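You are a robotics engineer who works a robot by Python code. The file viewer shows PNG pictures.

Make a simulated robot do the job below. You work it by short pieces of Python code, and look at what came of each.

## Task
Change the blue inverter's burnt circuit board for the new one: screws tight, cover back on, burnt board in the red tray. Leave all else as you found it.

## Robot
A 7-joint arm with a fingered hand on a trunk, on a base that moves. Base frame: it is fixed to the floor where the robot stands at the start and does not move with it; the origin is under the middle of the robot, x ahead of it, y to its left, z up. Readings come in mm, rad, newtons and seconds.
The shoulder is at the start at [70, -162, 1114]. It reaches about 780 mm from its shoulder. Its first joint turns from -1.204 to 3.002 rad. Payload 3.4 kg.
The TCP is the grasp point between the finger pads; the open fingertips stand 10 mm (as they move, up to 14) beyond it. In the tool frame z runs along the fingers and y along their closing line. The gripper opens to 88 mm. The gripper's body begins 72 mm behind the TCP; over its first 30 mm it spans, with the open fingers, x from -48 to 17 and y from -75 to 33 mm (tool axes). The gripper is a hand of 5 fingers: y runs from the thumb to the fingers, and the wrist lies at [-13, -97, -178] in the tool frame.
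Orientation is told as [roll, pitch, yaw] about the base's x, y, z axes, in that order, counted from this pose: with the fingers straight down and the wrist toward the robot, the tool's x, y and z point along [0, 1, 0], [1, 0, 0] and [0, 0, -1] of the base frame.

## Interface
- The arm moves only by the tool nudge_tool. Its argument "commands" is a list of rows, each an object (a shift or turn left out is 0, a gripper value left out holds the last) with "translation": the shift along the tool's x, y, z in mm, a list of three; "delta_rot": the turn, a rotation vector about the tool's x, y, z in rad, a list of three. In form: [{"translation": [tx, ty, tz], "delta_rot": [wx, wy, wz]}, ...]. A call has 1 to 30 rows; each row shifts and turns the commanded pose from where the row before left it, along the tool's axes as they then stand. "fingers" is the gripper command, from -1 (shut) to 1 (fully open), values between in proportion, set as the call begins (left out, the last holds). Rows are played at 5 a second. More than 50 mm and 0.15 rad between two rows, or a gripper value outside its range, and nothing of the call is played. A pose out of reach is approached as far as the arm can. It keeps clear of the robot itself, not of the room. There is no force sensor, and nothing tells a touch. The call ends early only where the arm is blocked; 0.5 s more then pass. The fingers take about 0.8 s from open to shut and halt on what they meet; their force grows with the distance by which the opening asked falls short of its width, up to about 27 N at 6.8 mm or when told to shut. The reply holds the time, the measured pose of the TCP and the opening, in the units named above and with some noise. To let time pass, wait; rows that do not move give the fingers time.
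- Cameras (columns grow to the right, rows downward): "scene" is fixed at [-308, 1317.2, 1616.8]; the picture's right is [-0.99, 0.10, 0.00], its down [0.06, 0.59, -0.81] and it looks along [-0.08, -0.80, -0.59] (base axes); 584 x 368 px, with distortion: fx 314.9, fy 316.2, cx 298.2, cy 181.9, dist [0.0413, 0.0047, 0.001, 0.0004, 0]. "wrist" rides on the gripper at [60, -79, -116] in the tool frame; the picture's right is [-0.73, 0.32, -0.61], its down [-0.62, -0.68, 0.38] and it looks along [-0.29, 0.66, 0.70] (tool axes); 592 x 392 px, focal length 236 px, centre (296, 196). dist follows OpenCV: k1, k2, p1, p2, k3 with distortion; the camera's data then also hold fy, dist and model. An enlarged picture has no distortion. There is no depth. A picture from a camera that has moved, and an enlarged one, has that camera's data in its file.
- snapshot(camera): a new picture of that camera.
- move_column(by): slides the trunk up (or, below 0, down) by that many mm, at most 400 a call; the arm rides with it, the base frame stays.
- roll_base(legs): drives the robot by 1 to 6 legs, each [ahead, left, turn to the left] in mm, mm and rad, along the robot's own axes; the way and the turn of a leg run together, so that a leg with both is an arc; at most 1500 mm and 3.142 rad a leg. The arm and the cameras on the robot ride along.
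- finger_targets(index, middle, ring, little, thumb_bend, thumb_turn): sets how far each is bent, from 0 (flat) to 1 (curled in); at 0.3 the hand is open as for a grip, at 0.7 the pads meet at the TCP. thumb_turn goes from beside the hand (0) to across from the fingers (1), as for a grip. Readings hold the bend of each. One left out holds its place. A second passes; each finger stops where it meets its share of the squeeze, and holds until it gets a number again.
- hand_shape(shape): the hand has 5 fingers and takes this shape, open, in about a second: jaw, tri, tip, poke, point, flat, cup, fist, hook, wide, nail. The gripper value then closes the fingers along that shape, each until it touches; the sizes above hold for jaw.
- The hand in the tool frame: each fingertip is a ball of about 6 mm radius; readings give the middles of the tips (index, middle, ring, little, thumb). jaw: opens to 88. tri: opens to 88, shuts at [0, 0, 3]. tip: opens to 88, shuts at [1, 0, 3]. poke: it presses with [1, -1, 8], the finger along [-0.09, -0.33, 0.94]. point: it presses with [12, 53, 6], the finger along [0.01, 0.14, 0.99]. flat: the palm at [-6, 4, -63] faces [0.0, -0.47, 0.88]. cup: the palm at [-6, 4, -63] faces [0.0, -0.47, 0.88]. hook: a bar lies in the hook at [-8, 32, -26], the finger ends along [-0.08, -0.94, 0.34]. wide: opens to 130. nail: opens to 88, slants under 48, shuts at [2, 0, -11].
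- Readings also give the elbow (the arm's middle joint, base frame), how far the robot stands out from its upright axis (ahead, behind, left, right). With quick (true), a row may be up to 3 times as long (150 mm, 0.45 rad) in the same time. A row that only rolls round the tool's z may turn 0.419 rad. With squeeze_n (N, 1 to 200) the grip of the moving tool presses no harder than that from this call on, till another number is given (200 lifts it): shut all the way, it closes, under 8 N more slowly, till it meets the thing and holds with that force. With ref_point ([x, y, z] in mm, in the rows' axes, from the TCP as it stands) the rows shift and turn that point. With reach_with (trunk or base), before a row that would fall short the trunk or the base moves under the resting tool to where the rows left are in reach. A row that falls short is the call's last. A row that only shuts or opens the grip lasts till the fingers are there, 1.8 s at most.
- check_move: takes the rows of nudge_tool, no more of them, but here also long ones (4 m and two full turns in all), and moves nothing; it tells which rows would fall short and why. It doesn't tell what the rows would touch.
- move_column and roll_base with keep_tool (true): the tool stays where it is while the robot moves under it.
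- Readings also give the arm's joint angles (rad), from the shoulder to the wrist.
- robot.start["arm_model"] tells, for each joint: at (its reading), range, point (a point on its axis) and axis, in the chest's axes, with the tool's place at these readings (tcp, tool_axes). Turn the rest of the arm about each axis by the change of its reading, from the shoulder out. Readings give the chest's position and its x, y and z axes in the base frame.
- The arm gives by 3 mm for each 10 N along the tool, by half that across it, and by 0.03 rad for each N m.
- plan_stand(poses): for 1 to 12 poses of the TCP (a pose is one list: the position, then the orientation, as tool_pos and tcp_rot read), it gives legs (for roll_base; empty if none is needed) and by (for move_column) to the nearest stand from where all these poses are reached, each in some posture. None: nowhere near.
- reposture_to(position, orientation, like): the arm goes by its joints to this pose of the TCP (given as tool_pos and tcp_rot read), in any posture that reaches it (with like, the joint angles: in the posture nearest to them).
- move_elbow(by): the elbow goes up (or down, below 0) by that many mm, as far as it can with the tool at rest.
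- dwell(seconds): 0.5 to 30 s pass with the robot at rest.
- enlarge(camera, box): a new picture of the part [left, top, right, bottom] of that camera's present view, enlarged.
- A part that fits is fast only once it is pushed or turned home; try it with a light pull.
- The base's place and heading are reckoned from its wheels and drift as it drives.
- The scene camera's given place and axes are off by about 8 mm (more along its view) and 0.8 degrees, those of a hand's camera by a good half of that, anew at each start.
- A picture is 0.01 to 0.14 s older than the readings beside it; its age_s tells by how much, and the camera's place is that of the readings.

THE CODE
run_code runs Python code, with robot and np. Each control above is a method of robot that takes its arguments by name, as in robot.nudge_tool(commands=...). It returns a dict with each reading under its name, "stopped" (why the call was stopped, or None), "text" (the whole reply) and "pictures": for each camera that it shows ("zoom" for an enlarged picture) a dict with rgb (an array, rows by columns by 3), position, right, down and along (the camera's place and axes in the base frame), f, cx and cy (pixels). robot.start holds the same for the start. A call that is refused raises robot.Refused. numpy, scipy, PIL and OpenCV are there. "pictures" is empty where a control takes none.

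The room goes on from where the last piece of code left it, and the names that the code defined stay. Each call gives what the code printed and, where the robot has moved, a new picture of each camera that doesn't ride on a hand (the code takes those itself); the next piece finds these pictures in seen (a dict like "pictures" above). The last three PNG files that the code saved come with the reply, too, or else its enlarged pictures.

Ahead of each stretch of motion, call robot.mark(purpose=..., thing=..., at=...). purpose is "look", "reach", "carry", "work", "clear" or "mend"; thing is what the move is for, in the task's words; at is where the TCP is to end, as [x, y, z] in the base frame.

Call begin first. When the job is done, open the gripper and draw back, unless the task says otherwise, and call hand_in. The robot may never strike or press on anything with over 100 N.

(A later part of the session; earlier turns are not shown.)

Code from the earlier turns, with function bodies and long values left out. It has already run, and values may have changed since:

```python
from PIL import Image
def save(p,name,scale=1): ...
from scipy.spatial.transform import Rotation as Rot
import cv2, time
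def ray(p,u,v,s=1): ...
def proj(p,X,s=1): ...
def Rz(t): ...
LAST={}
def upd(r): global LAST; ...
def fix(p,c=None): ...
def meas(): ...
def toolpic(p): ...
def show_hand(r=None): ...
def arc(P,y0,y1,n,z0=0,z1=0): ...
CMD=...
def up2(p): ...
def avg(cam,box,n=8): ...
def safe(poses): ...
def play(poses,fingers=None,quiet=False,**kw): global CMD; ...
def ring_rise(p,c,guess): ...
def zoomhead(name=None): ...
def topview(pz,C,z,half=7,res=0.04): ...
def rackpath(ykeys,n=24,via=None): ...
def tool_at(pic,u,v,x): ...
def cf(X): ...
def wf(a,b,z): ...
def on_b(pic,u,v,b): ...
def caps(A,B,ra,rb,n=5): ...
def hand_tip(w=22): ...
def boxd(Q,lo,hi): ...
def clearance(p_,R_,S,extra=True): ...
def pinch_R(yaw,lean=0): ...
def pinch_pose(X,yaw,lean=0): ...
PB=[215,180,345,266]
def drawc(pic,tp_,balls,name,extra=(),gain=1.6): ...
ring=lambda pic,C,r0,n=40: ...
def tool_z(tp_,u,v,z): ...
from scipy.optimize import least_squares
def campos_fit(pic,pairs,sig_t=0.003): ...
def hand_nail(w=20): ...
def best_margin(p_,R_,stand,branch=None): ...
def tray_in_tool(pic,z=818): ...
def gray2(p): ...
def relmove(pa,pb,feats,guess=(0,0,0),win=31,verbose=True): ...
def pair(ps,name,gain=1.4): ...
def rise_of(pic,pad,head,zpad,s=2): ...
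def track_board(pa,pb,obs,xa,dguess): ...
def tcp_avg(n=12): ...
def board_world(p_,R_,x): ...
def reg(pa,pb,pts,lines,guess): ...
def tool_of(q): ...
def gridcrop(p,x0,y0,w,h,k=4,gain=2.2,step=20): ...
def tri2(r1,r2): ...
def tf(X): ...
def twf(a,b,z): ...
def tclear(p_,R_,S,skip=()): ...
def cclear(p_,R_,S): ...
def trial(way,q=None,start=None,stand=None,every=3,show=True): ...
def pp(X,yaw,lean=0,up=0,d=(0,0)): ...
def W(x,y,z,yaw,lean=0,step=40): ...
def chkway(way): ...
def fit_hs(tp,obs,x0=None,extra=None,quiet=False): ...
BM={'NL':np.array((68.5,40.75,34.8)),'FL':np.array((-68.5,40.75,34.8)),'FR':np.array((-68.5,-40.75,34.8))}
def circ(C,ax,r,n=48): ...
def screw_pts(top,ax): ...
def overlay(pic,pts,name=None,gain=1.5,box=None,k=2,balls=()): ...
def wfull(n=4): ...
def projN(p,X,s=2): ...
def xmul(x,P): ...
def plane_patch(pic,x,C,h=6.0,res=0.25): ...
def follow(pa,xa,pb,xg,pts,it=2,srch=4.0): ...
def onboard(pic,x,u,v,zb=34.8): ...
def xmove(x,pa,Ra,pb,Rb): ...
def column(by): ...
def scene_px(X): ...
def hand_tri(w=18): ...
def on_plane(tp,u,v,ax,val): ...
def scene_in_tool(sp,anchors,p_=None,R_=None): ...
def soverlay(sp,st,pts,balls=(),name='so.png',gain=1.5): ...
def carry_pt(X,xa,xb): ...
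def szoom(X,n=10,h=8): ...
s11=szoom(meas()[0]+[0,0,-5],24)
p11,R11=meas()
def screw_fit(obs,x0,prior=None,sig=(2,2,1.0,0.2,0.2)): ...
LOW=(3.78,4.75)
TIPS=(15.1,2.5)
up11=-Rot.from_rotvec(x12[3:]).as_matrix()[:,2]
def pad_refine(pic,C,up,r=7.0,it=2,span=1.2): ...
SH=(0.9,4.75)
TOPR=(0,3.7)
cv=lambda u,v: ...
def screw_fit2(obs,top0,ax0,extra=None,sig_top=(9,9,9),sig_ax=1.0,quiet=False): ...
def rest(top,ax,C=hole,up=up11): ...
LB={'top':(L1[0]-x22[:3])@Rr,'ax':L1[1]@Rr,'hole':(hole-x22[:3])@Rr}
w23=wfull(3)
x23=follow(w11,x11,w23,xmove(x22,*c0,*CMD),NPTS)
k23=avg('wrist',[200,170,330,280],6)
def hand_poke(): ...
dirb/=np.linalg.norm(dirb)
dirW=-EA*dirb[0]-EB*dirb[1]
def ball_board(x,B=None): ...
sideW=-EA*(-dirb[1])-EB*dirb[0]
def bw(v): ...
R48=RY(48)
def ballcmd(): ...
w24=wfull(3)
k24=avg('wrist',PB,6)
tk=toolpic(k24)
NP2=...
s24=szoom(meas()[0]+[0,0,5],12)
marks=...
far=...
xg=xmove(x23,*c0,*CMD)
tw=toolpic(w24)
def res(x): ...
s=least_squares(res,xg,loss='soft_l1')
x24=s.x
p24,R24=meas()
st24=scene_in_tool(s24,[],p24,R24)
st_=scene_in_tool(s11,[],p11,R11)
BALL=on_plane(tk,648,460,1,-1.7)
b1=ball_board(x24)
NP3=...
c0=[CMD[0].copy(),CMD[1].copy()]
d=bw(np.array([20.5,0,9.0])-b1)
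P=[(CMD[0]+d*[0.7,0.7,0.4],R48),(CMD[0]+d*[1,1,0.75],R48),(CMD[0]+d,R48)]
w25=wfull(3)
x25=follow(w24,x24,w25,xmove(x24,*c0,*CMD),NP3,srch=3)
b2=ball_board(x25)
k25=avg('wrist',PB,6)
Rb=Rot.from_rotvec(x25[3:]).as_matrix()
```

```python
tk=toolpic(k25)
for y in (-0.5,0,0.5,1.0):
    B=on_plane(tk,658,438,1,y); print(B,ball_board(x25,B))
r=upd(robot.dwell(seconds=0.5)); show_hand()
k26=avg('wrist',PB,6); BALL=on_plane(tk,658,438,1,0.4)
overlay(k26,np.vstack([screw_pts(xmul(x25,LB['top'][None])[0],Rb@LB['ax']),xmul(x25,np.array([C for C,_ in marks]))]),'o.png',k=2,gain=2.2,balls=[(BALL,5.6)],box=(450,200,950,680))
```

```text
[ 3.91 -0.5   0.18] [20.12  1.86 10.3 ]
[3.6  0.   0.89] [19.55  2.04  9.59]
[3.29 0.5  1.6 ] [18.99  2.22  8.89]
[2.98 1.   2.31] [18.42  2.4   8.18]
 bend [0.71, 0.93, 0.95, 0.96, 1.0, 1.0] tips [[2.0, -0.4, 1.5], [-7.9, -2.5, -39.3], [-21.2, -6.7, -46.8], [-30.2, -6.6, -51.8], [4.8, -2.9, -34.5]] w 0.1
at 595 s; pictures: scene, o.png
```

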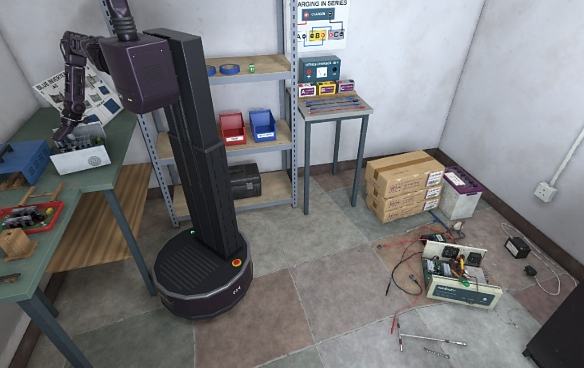

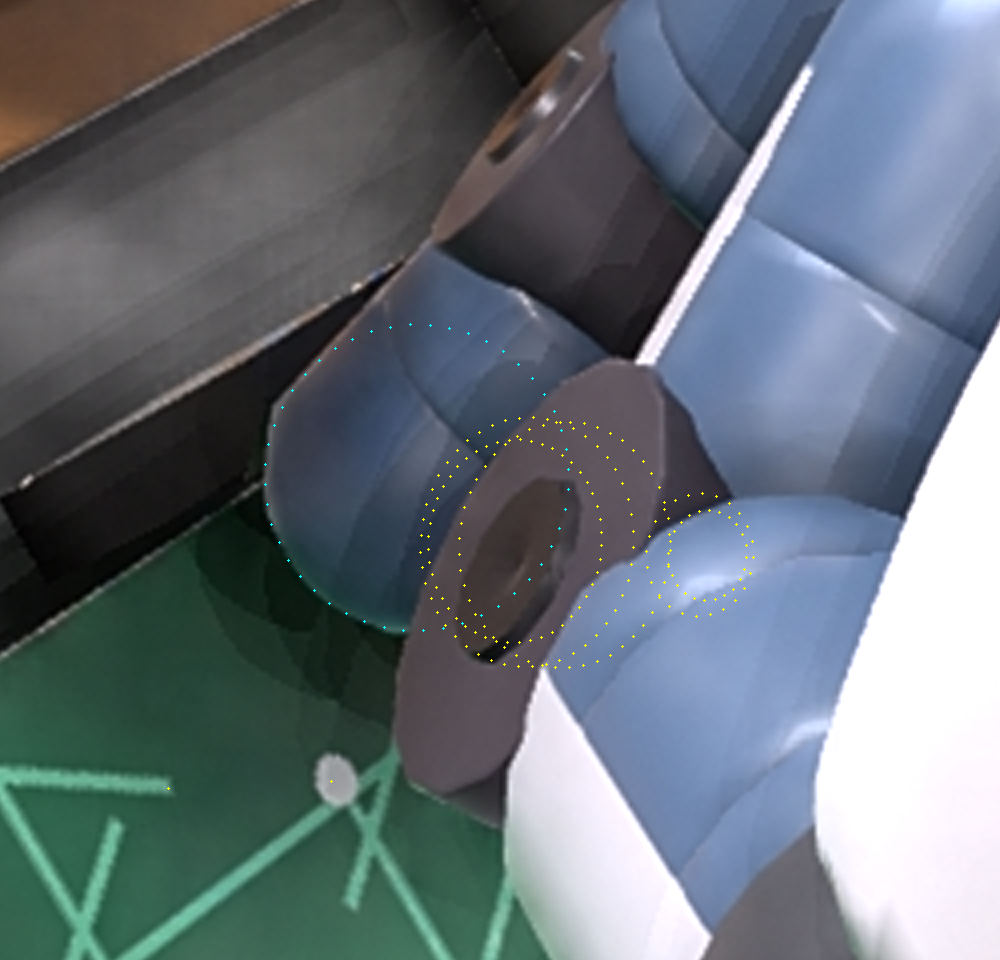

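```python
BALL=on_plane(tk,658,438,1,0.5); b2=ball_board(x25); c0=[CMD[0].copy(),CMD[1].copy()]
r=play([(CMD[0]+bw(np.array([18.6,0,9.0])-b2),R48)])
w26=wfull(3); x26=follow(w25,x25,w26,xmove(x25,*c0,*CMD),NP3,srch=3); b3=ball_board(x26); print(b3)
assert abs(b3[1])<1.0 and abs(b3[2]-9)<1.0
c0=[CMD[0].copy(),CMD[1].copy()]
arc=[(16.5,9.1),(15.2,10.7),(13.6,12.1),(11.8,13.3),(9.8,14.4)]
P=[(c0[0]+bw(np.array([s_,0,h_])-b3),R48) for s_,h_ in arc]; safe(P); r=play(P); show_hand()
w27=wfull(3); x27=follow(w26,x26,w27,xmove(x26,*c0,*CMD),NP3,srch=3); b4=ball_board(x27); print(b4)
k27=avg('wrist',PB,6)
overlay(k27,circ(xmul(x27,LB['hole'][None])[0],up11,7),'o.png',k=2,gain=2.2,balls=[(BALL,5.6)],box=(450,200,950,680))
```

```text
t 595.9 pos [574.1, -80.2, 837.6] err [ 2.24 -0.44 -6.43] [ 0.31 -0.51  0.53] w 0.1 q [1.388, 1.73, -2.564, 1.653, 1.323, 0.258, 0.075] h 1275.3
follow: n 13 rms 0.28 x [-18.57 -67.67 -24.28] [  0.6    0.33 -64.28]
[18.61  1.18  9.71]
Traceback (most recent call last):
  File "code291", line 4, in <module>
    assert abs(b3[1])<1.0 and abs(b3[2]-9)<1.0
           ^^^^^^^^^^^^^^^^^^^^^^^^^^^^^^^^^^^
AssertionError
at 596 s; pictures: scene
```

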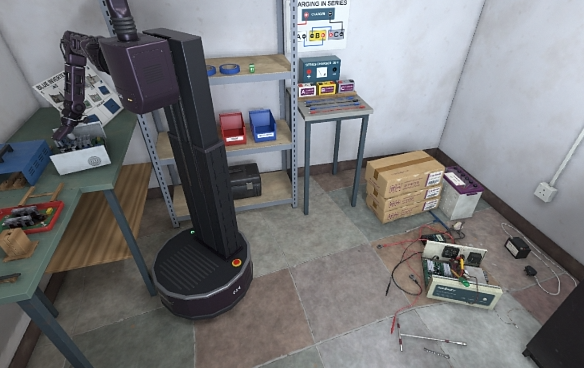

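```python
c0=[CMD[0].copy(),CMD[1].copy()]
arc=[(18.3,8.9),(16.5,9.0),(15.2,10.7),(13.6,12.1),(11.8,13.3),(9.8,14.4)]
P=[(c0[0]+bw(np.array([s_,0,h_])-b3),R48) for s_,h_ in arc]; safe(P); r=play(P); show_hand()
w27=wfull(3); x27=follow(w26,x26,w27,xmove(x26,*c0,*CMD),NP3,srch=3); b4=ball_board(x27); print(b4)
k27=avg('wrist',PB,6)
overlay(k27,circ(xmul(x27,LB['hole'][None])[0],up11,7),'o.png',k=2,gain=2.2,balls=[(BALL,5.6)],box=(450,200,950,680))
```

```text
t 597.5 pos [583.0, -80.8, 841.6] err [ 2.35  0.25 -7.12] [ 0.39 -0.42  0.53] w 0.1 q [1.161, 1.691, -2.37, 1.63, 1.311, 0.297, 0.136] h 1276.0
 bend [0.72, 0.93, 0.95, 0.96, 1.0, 1.0] tips [[1.5, -1.7, 1.6], [-7.9, -2.5, -39.3], [-21.2, -6.7, -46.8], [-30.2, -6.6, -51.8], [5.5, -2.7, -33.6]] w 0.1
follow: n 12 rms 0.12 x [-11.57 -71.62 -19.77] [  0.57   0.31 -64.16]
[10.91 -0.41 14.21]
at 598 s; pictures: scene, o.png
```

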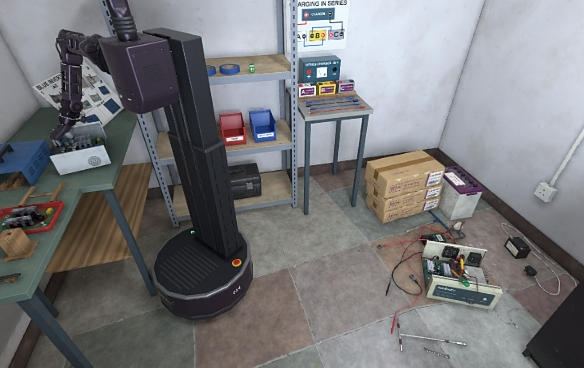

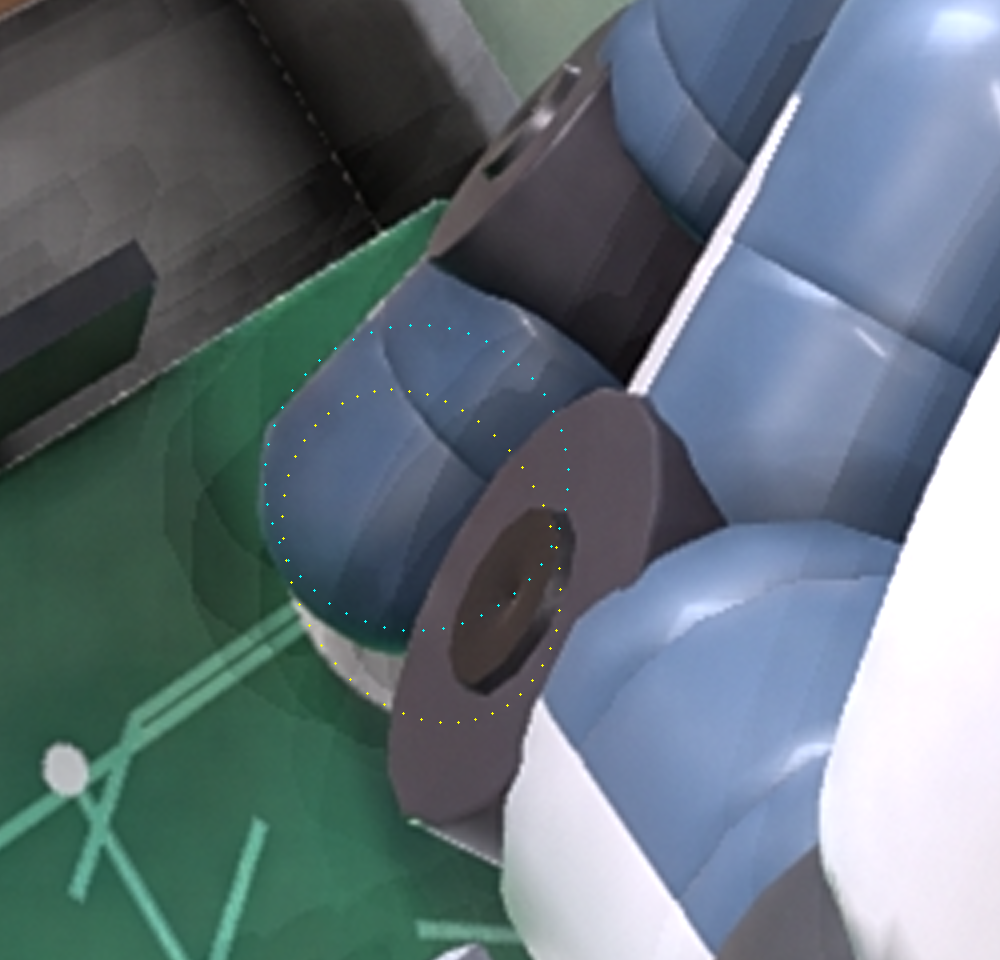

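```python
c0=[CMD[0].copy(),CMD[1].copy()]
arc=[(8.8,14.9),(6.8,15.1),(4.8,14.9),(2.8,14.4),(2.8,14.4)]
P=[(c0[0]+bw(np.array([s_,0,h_])-b4),R48) for s_,h_ in arc]; safe(P); r=play(P); show_hand()
w28=wfull(3); x28=follow(w27,x27,w28,xmove(x27,*c0,*CMD),NP3,srch=3); b5=ball_board(x28); print(b5)
k28=avg('wrist',PB,6)
overlay(k28,circ(xmul(x28,LB['hole'][None])[0],up11,7),'o.png',k=2,gain=2.2,balls=[(BALL,5.6)],box=(400,200,950,680))
```

```text
t 599.0 pos [590.0, -81.9, 841.7] err [ 1.23 -1.16 -7.2 ] [ 0.39 -0.42  0.53] w 0.1 q [1.147, 1.679, -2.349, 1.602, 1.253, 0.297, 0.208] h 1275.9
 bend [0.74, 0.93, 0.95, 0.96, 1.0, 1.0] tips [[3.0, -4.6, 0.6], [-7.9, -2.5, -39.3], [-21.2, -6.7, -46.8], [-30.2, -6.6, -51.8], [5.5, -2.7, -33.6]] w 0.1
follow: n 11 rms 0.32 x [ -5.6  -76.13 -20.08] [  0.63   0.38 -64.13]
[ 3.45 -0.87 14.06]
at 599 s; pictures: scene, o.png
```

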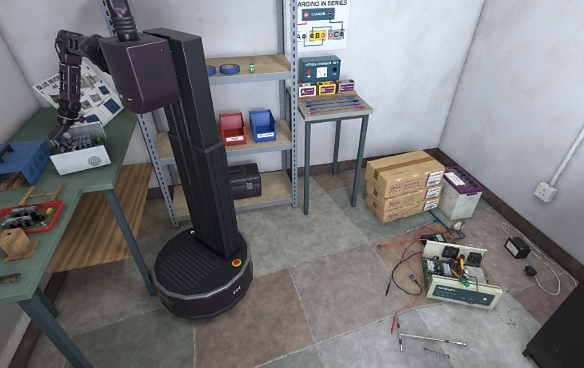

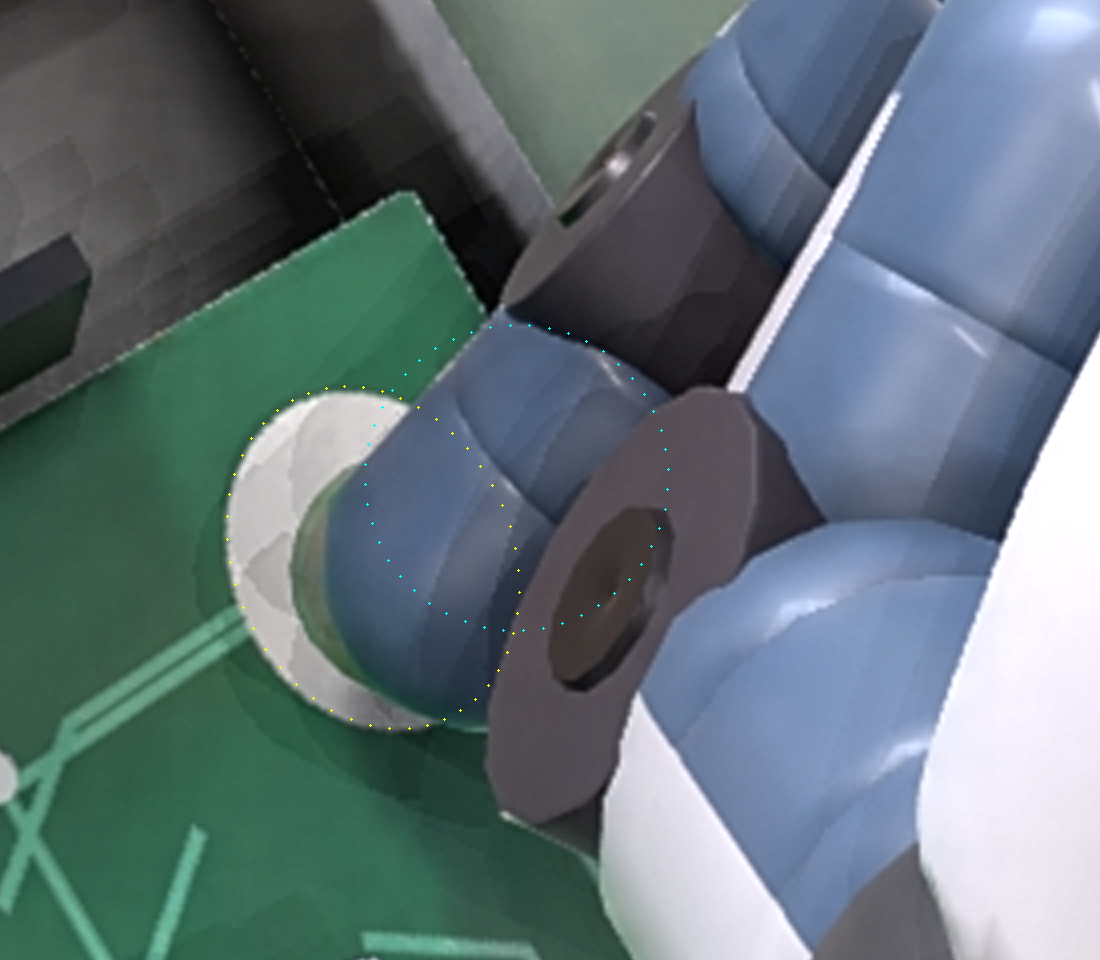

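```python
c0=[CMD[0].copy(),CMD[1].copy()]
P=[(c0[0]+[0,0,z_],R48) for z_ in (2,5,10,18,30)]; safe(P); r=play(P); show_hand()
w29=wfull(3); x29=follow(w28,x28,w29,xmove(x28,*c0,*CMD),NP3,srch=3); h29=xmul(x29,LB['hole'][None])[0]
u,v=proj(toolpic(w29),h29+[0,0,-3]); z29=avg('wrist',[int(u-15),int(v-10),int(u+15),int(v+10)],8)
overlay(z29,np.vstack([circ(h29,up11,7),circ(h29+up11*7,up11,3.5),circ(h29+up11*3.2,up11,4.6)]),'o.png',k=1,gain=1.8)
```

```text
t 600.6 pos [591.9, -83.5, 872.9] err [ 3.13 -2.76 -6.  ] [ 0.39 -0.42  0.53] w 0.1 q [1.045, 1.773, -2.159, 1.684, 1.07, 0.211, 0.354] h 1278.2
 bend [0.71, 0.93, 0.95, 0.96, 1.0, 1.0] tips [[1.8, -1.1, 2.8], [-7.9, -2.5, -39.3], [-21.2, -6.7, -46.8], [-30.2, -6.6, -51.8], [5.5, -2.7, -33.6]] w 0.1
follow: n 13 rms 0.18 x [ -4.46 -76.99  10.4 ] [  0.67   0.42 -64.19]
at 601 s; pictures: scene, o.png
```

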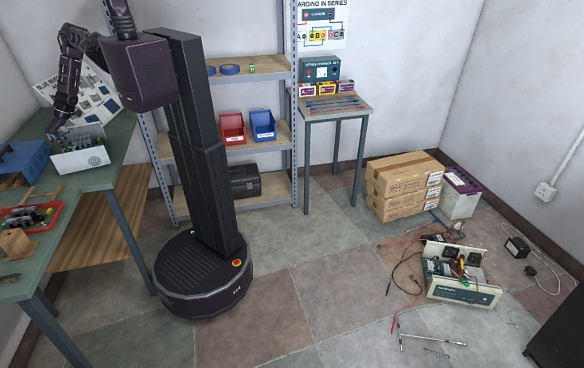

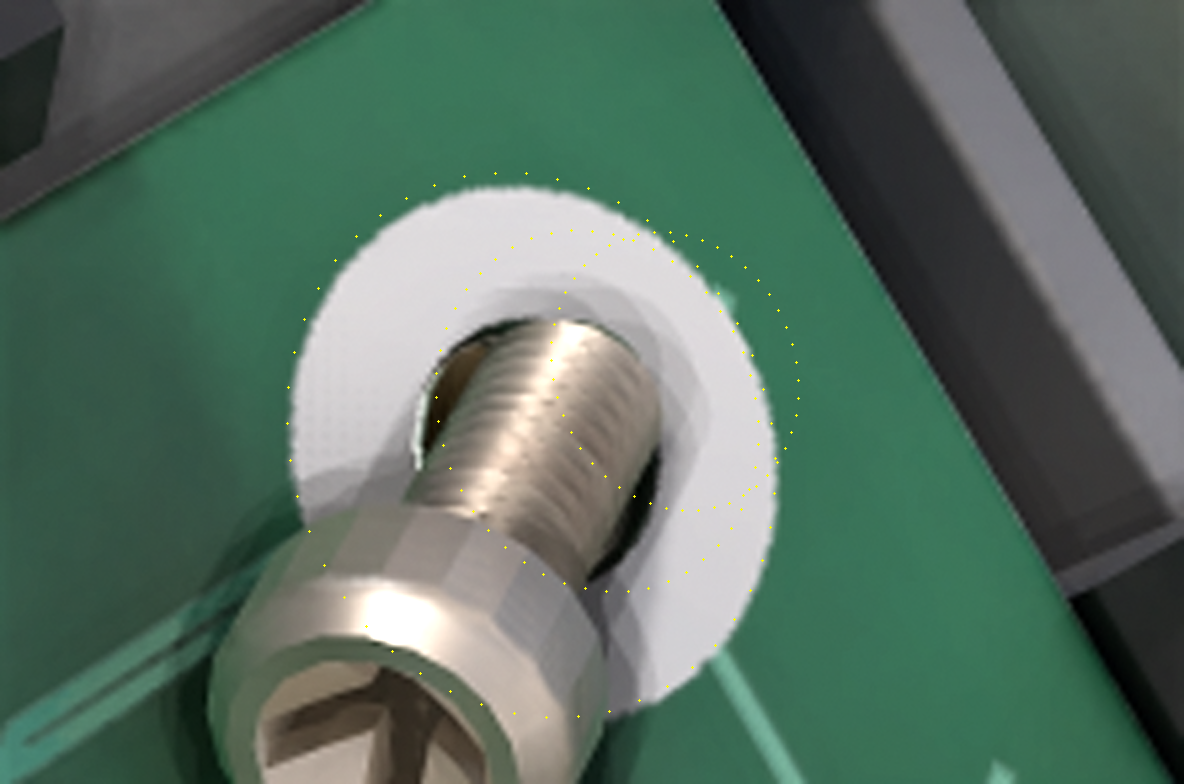

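```python
z29=avg('wrist',[int(u-20),int(v-9),int(u+16),int(v+19)],8); tz=toolpic(z29)
h29=pad_refine(z29,h29,up11); Rb=Rot.from_rotvec(x29[3:]).as_matrix()
Image.fromarray(np.clip(up2(z29)*1.8,0,255).astype(np.uint8)).save('z.png'); save(w29,'w.png',2)
```

```text
pad [ 2.28  2.13 46.23] n 48 dr -0.04 rms 0.18
at 601 s; pictures: z.png, w.png
```

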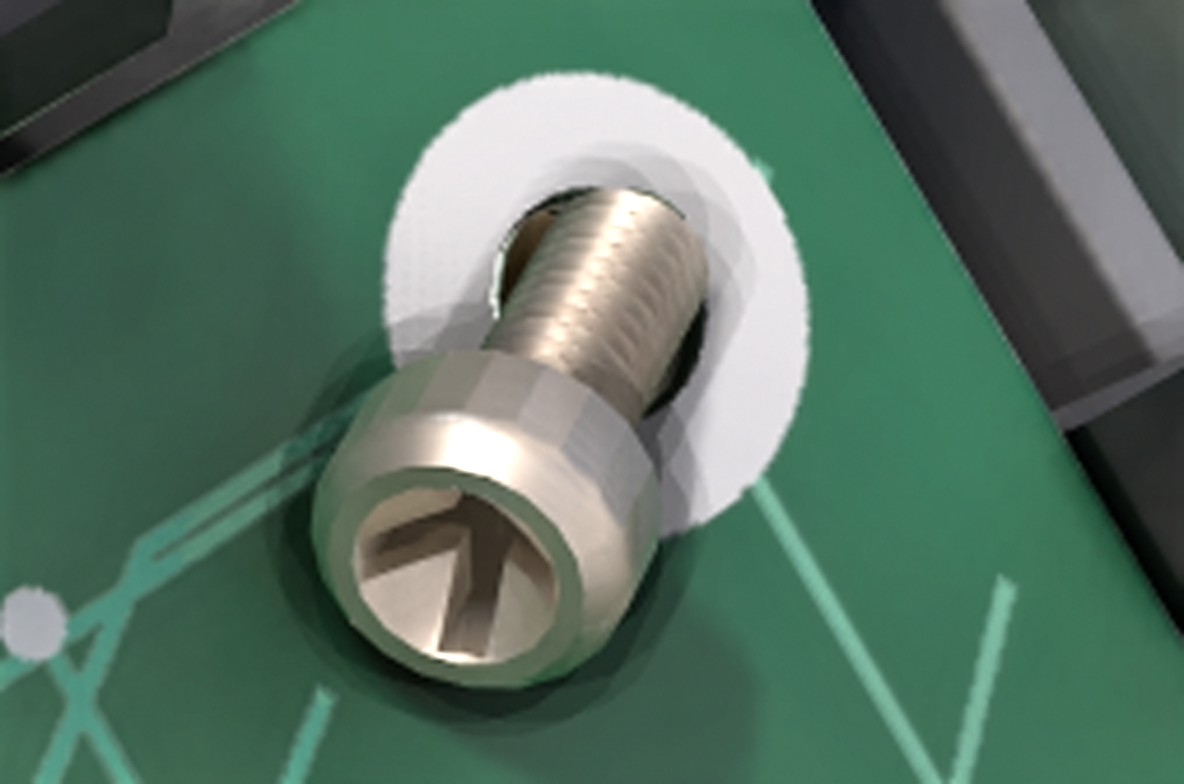

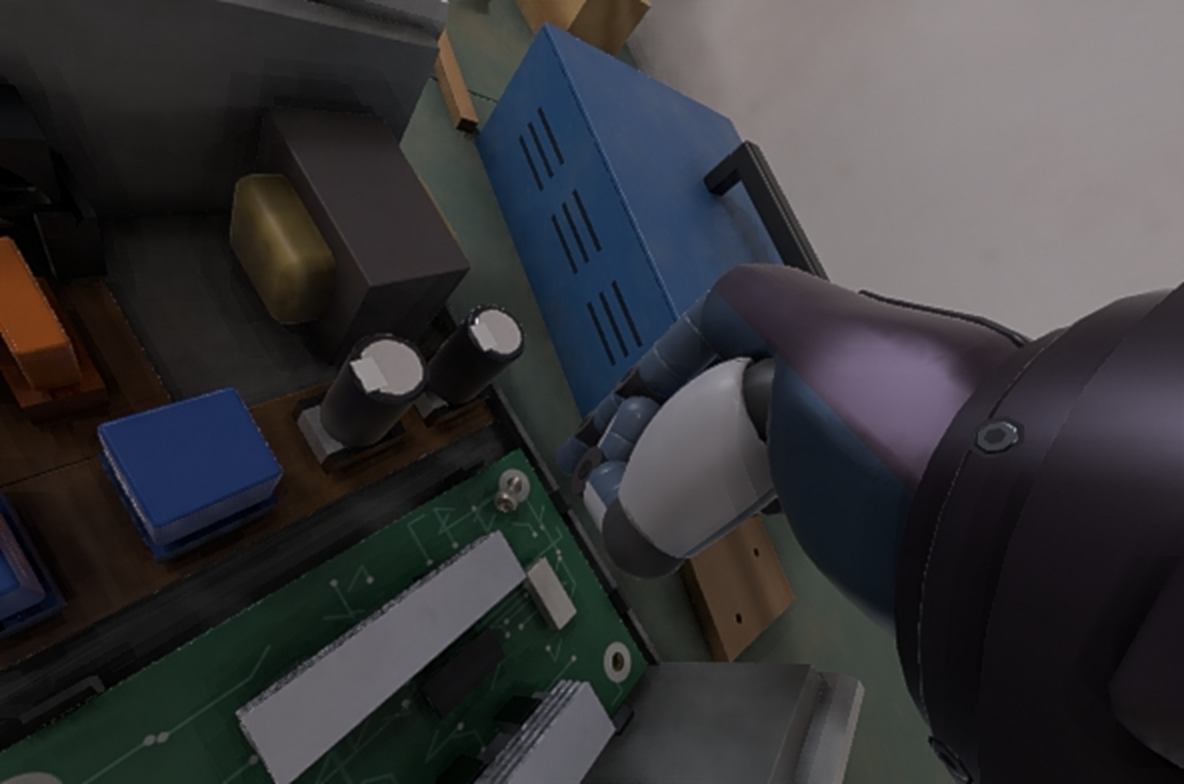

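```python
import inspect
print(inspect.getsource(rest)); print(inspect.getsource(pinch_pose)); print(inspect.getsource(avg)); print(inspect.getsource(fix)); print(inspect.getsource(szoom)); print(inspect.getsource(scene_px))
print(TOPR,LOW,SH,TIPS); print(LB, dirb, dirW, sideW); print(x29,h29); print(type(z29), z29.keys() if hasattr(z29,'keys') else None)
print(LAST['text'])
save(z29,'z29.png') if False else None
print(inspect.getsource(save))
```

```text
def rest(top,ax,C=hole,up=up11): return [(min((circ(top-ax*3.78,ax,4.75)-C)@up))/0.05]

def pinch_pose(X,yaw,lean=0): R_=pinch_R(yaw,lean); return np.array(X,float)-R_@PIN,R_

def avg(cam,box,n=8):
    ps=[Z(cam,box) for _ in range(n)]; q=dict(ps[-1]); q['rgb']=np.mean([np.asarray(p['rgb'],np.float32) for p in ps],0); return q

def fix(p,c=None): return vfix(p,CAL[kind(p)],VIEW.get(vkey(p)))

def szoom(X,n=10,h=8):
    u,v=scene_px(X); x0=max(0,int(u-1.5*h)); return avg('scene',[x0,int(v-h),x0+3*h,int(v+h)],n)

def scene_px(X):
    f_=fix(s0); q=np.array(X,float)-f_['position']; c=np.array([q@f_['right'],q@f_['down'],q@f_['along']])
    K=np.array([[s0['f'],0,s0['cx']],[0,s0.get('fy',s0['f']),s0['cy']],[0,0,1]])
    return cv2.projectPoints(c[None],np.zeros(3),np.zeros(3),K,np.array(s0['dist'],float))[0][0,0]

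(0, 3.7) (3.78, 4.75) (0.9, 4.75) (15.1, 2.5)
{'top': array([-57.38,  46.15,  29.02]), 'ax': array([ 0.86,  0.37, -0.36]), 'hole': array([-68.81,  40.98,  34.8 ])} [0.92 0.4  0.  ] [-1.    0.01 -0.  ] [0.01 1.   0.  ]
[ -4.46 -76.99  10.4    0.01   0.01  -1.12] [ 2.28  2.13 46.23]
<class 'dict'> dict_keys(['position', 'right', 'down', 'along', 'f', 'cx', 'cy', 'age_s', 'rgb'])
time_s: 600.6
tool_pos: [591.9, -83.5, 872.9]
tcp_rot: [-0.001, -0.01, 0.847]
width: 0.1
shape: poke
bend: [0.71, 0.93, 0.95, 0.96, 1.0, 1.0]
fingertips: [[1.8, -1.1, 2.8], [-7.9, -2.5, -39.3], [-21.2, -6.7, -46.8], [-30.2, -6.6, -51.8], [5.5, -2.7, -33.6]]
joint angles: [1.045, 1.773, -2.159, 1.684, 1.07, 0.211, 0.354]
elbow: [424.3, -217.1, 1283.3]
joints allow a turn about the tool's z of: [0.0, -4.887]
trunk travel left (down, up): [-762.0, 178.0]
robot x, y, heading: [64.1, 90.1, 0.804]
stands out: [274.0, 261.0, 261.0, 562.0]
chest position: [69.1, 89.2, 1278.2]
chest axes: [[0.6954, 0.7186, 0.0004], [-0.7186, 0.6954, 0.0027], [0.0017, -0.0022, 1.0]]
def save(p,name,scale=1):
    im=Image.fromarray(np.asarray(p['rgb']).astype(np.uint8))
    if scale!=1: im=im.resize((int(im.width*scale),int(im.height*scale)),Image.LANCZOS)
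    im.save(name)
at 601 s; pictures: none, as the robot has not moved
```

```python
tz=toolpic(z29)
obs=[(tz,TOPR,p_,1.5) for p_ in [(440,468),(575,560),(500,688),(380,660),(340,545)]]+[(tz,LOW,p_,1.5) for p_ in [(480,350),(400,368),(650,465)]]+[(tz,SH,p_,2) for p_ in [(313,520),(660,530)]]+[(tz,'shank',p_,1.5) for p_ in [(485,340),(555,212),(645,412),(705,270)]]+[(tz,TIPS,(625,190),3)]
print(up11)
Rr=Rot.from_rotvec(x29[3:]).as_matrix(); up29=-Rr[:,2]
top29,ax29=screw_fit2(obs,h29+np.array([0,-12,-6]),[0,-0.93,-0.36],lambda t,a:rest(t,a,h29,up29))
print('top-hole',top29-h29,'tip-hole',top29-ax29*15.78-h29)
overlay(z29,list(screw_pts(top29,ax29))+list(circ(h29,up29,3.45))+list(circ(h29,up29,7)),'a.png',k=1)
Image.fromarray(np.clip(up2(w29)*1.5,0,255).astype(np.uint8)).save('b.png')
```

```text
[-0.01  0.01 -1.  ]
top [  3.89 -10.04  40.23] axis [ 0.1  -0.91 -0.41] tip [ 2.27  4.28 46.66] res [ -0.1   8.3   3.   -3.6   4.4  -2.1  -2.1   6.4   3.4 -12.9  -0.8  -3.7   0.   -3.7  -0.4   0.2  -0.   -0.    0.   -0.1  -0.3]
top-hole [  1.61 -12.17  -6.  ] tip-hole [-0.01  2.15  0.42]
at 601 s; pictures: a.png, b.png
```

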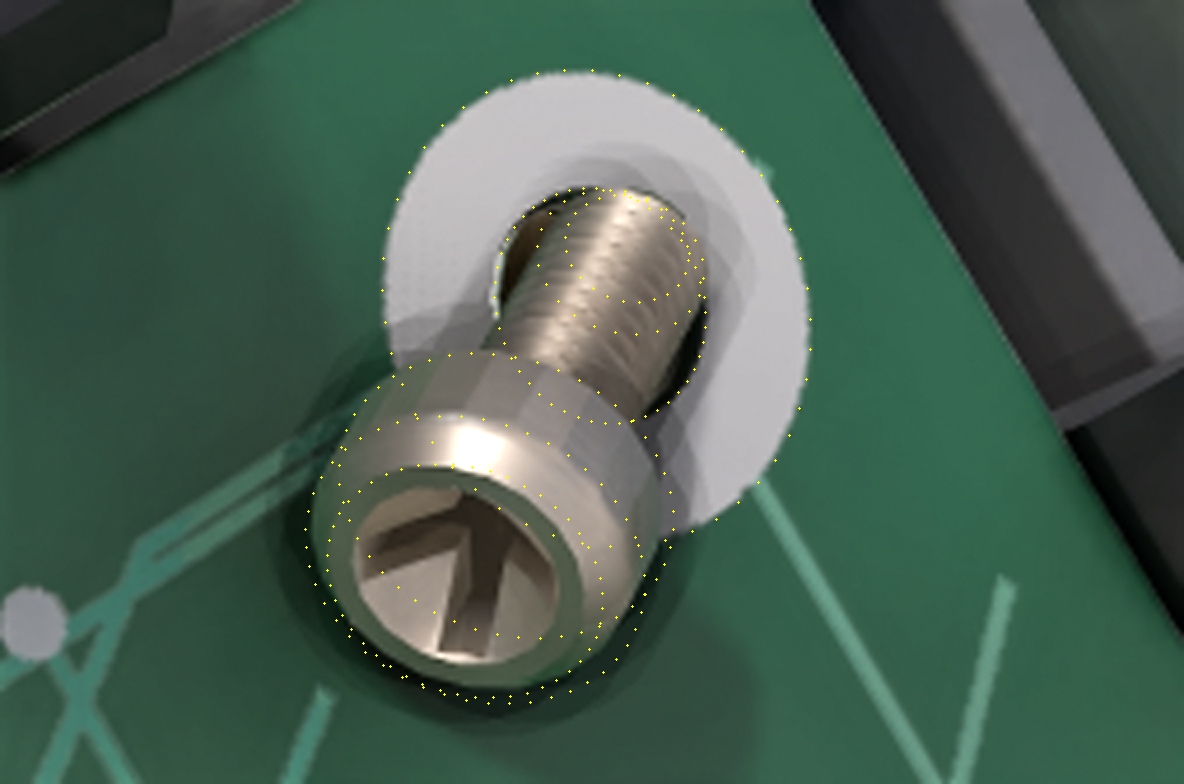

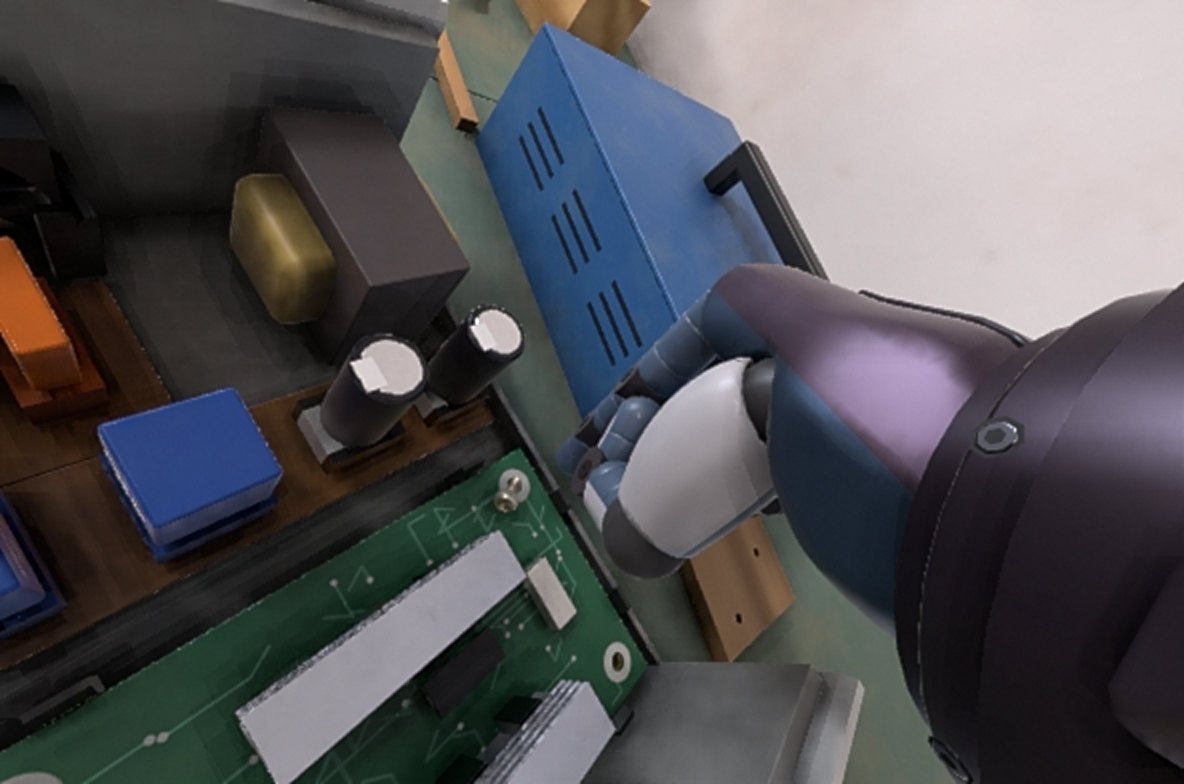

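```python
obs=[(tz,TOPR,p_,1.5) for p_ in [(440,467),(520,488),(578,560),(570,640),(490,688),(400,672),(345,610),(334,545),(365,487)]]+[(tz,LOW,p_,1.5) for p_ in [(480,350),(400,368),(650,465),(570,380)]]+[(tz,SH,p_,2) for p_ in [(311,520),(662,530)]]+[(tz,'shank',p_,1.5) for p_ in [(485,340),(555,212),(645,412),(705,270)]]+[(tz,TIPS,(625,190),3)]
for ex in (None,lambda t,a:rest(t,a,h29,up29)):
    t_,a_=screw_fit2(obs,h29+np.array([0,-12,-6]),[0,-0.93,-0.36],ex)
    print('top-hole',t_-h29,'tip-hole',t_-a_*15.78-h29,'elev',np.degrees(np.arcsin(a_@up29)))
overlay(z29,list(screw_pts(t_,a_))+list(circ(h29,up29,3.45))+list(circ(h29,up29,7)),'a.png',k=1)
```

```text
top [ 3.28 -8.93 42.5 ] axis [ 0.11 -0.9  -0.41] tip [ 1.49  5.33 49.01] res [  1.3   0.6   4.6   6.    0.4  -4.2  -0.3   1.5  -0.7  -1.8  -1.4   3.6   2.    2.8 -15.9  -1.   -2.6   1.9  -3.1  -2.6   0.1   0.1   0.3   0.   -0.1]
top-hole [  1.   -11.06  -3.73] tip-hole [-0.79  3.2   2.77] elev 23.59757454138875
top [  4.   -10.03  40.25] axis [ 0.11 -0.91 -0.41] tip [ 2.24  4.27 46.69] res [  1.1   0.3   5.1   7.7   2.1  -2.6   1.2   2.7  -0.2  -0.7  -0.1   5.3   3.2   3.9 -15.1  -1.6  -3.3   0.8  -4.1  -0.6   0.2  -0.    0.    0.   -0.1  -0.6]
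top-hole [  1.72 -12.16  -5.98] tip-hole [-0.04  2.14  0.45] elev 23.328432131215475
at 601 s; pictures: a.png
```

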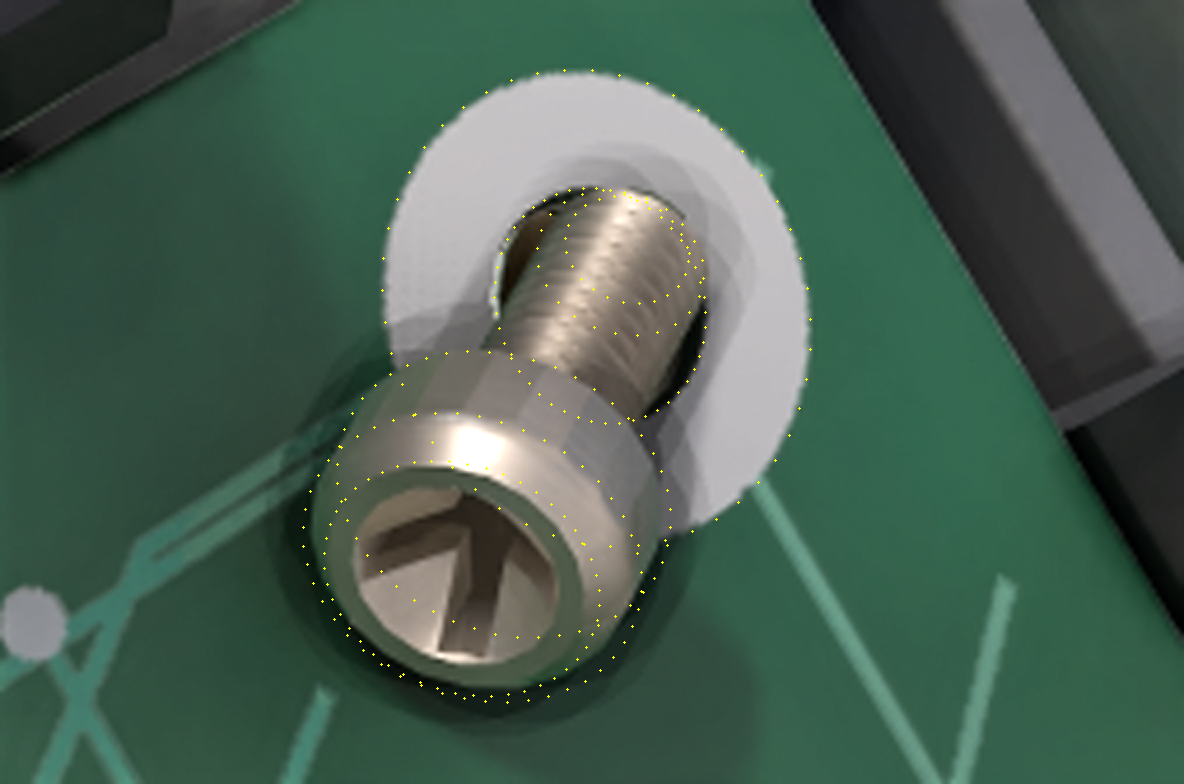

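```python
import os
pics=[k for k,v in globals().items() if isinstance(v,dict) and 'rgb' in v]
print(len(pics),pics)
s_=avg('scene',[60,100,300,260],6); save(s_,'a.png',2)
print(scene_px((708,421,900)),scene_px((592,-80,825)),scene_px((520,-320,800)))
```

```text
234 ['z1', 'z2', 'w', 'wb', 'wa', 'sb', 'sc', 'w0', 'st', 'p', 'w1', 'sp', 'sA', 'f2', 'q', 's7', 'f3', 'wA', 'wA1', 'wA2', 'wB', 'wB1', 'wB2', 'wB3', 'pc', 'wC', 'wC1', 'wC2', 'wC3', 'wD', 'wD1', 'sD', 'wD2', 'wE', 'wE1', 'sE', 'wE0', 'wF', 'sF', 'wG', 'sG', 'tp', 'sH', 'wH', 'sI', 'sJ', 'wJ', 'wJ1', 'wK', 'wK1', 'wL0', 'wL1', 'wM1', 'wM2', 'f_', 'wN1', 'wN2', 'wO1', 'wO2', 'wP1', 'wP2', 'wP3', 'wQ', 'wQ1', 'wQ2', 'sQ', 'wQ3', 'sQ2', 'wQ4', 'pFL', 'fq', 'tq', 'sQ3', 'wR1', 'st_', 'wS0', 'wS1', 'wS2', 'wT', 'wT1', 'wT2', 'wT3', 'wU', 'wV', 'wW', 'wX', 'wY', 'wY2', 'wY3', 'wZ', 'wa1', 'wa2', 'a2', 'wa3', 'a3', 'wa4', 'a4', 'wa5', 'a5', 'wb1', 'sb1', 'wc1', 'wc2', 'sb2', 'pI', 'pN', 'pHo', 'pH', 'pr', 'tp_', 'pNL', 'pFR', 'pSH', 'sS', 'pz', 'pFL2', 'pF', 'RACK_UP', 'wFL', 'sC', 'pA', 'pB', 'sN', 'wN', 'pG', 'pG2', 'pH1', 'pH2', 'w2', 'pH3', 'sT', 'sT2', 'pH4', 'pic', 'sz', 'pA0', 'pA1', 'nl0', 'fr0', 'pA2', 'nl1', 'fr1', 'pA3', 'pN2', 'pN3', 'pN4', 'pN5', 'pN5h', 'pN6', 'q6', 'pN7', 'h7', 'pN8', 'pN9', 'f9', 's5', 'k1', 'tk', 'k2', 'w3', 'k3', 'k4', 'z4', 'z5', 's0', 'w4', 'k5', 'w6', 'k6', 'w7', 'k7', 'k8', 's8', 'k9', 's9', 'k10', 's10', 'k11', 's11', 'w11', 'z11', 'z11b', 'st11', 't10', 'w12', 'k12', 's12', 'w13', 'k13', 'k14', 'w14', 'k15', 'w15', 'z15', 'tz', 'k16', 'w16', 'z16', 'k17', 'k18', 'w18', 'z18', 'k19', 'w19', 'z19', 'k20', 'w20', 'k21', 'w21', 'k22', 'z22', 'w22', 'w23', 'k23', 's23', 'z23', 'st23', 'w24', 'k24', 'w24b', 's24', 't23', 'tw', 'st24', 'w25', 'k25', 'k26', 'w26', 'w27', 'k27', 'w28',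 'k28', 'w29', 'z29']
[-66.7 218.6] [ 66.59 153.01] [105.41 132.72]
at 601 s; pictures: a.png
```

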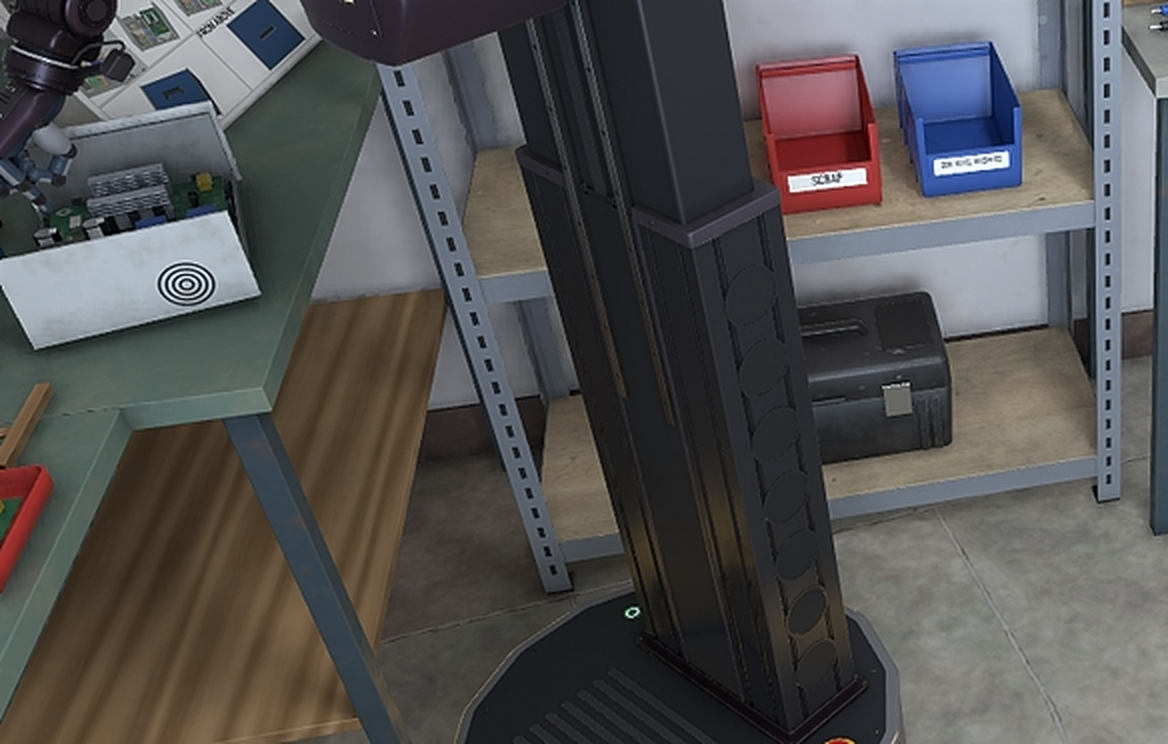

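```python
def sheet(names,name,w=400,cols=4):
    ims=[]
    for n in names:
        im=Image.fromarray(np.clip(np.asarray(globals()[n]['rgb'],np.float32)*1.2,0,255).astype(np.uint8)); im=im.resize((w,int(w*0.66)))
        a=np.ascontiguousarray(np.array(im)); cv2.putText(a,n,(4,16),0,0.55,(255,255,0),2); ims.append(a)
    while len(ims)%cols: ims.append(np.zeros_like(ims[0]))
    Image.fromarray(np.vstack([np.hstack(ims[i:i+cols]) for i in range(0,len(ims),cols)])).save(name)
sheet(['pSH','sS','wA','wB','wC','wD','wE','wF','wG','wH','wJ','wK','pI','pN','pHo','pH'],'a.png')
sheet(['pN2','pN3','pN4','pN5','pN6','pN7','pN8','pN9','k1','k2','k3','k4','k5','k6','k7','k8'],'b.png')
sheet(['k9','k10','k11','k12','k13','k14','k15','k16','k17','k18','k19','k20','k21','k22','k23','k24','k25','k26','k27','k28'],'c.png')
```

```text
at 601 s; pictures: a.png, b.png, c.png
```

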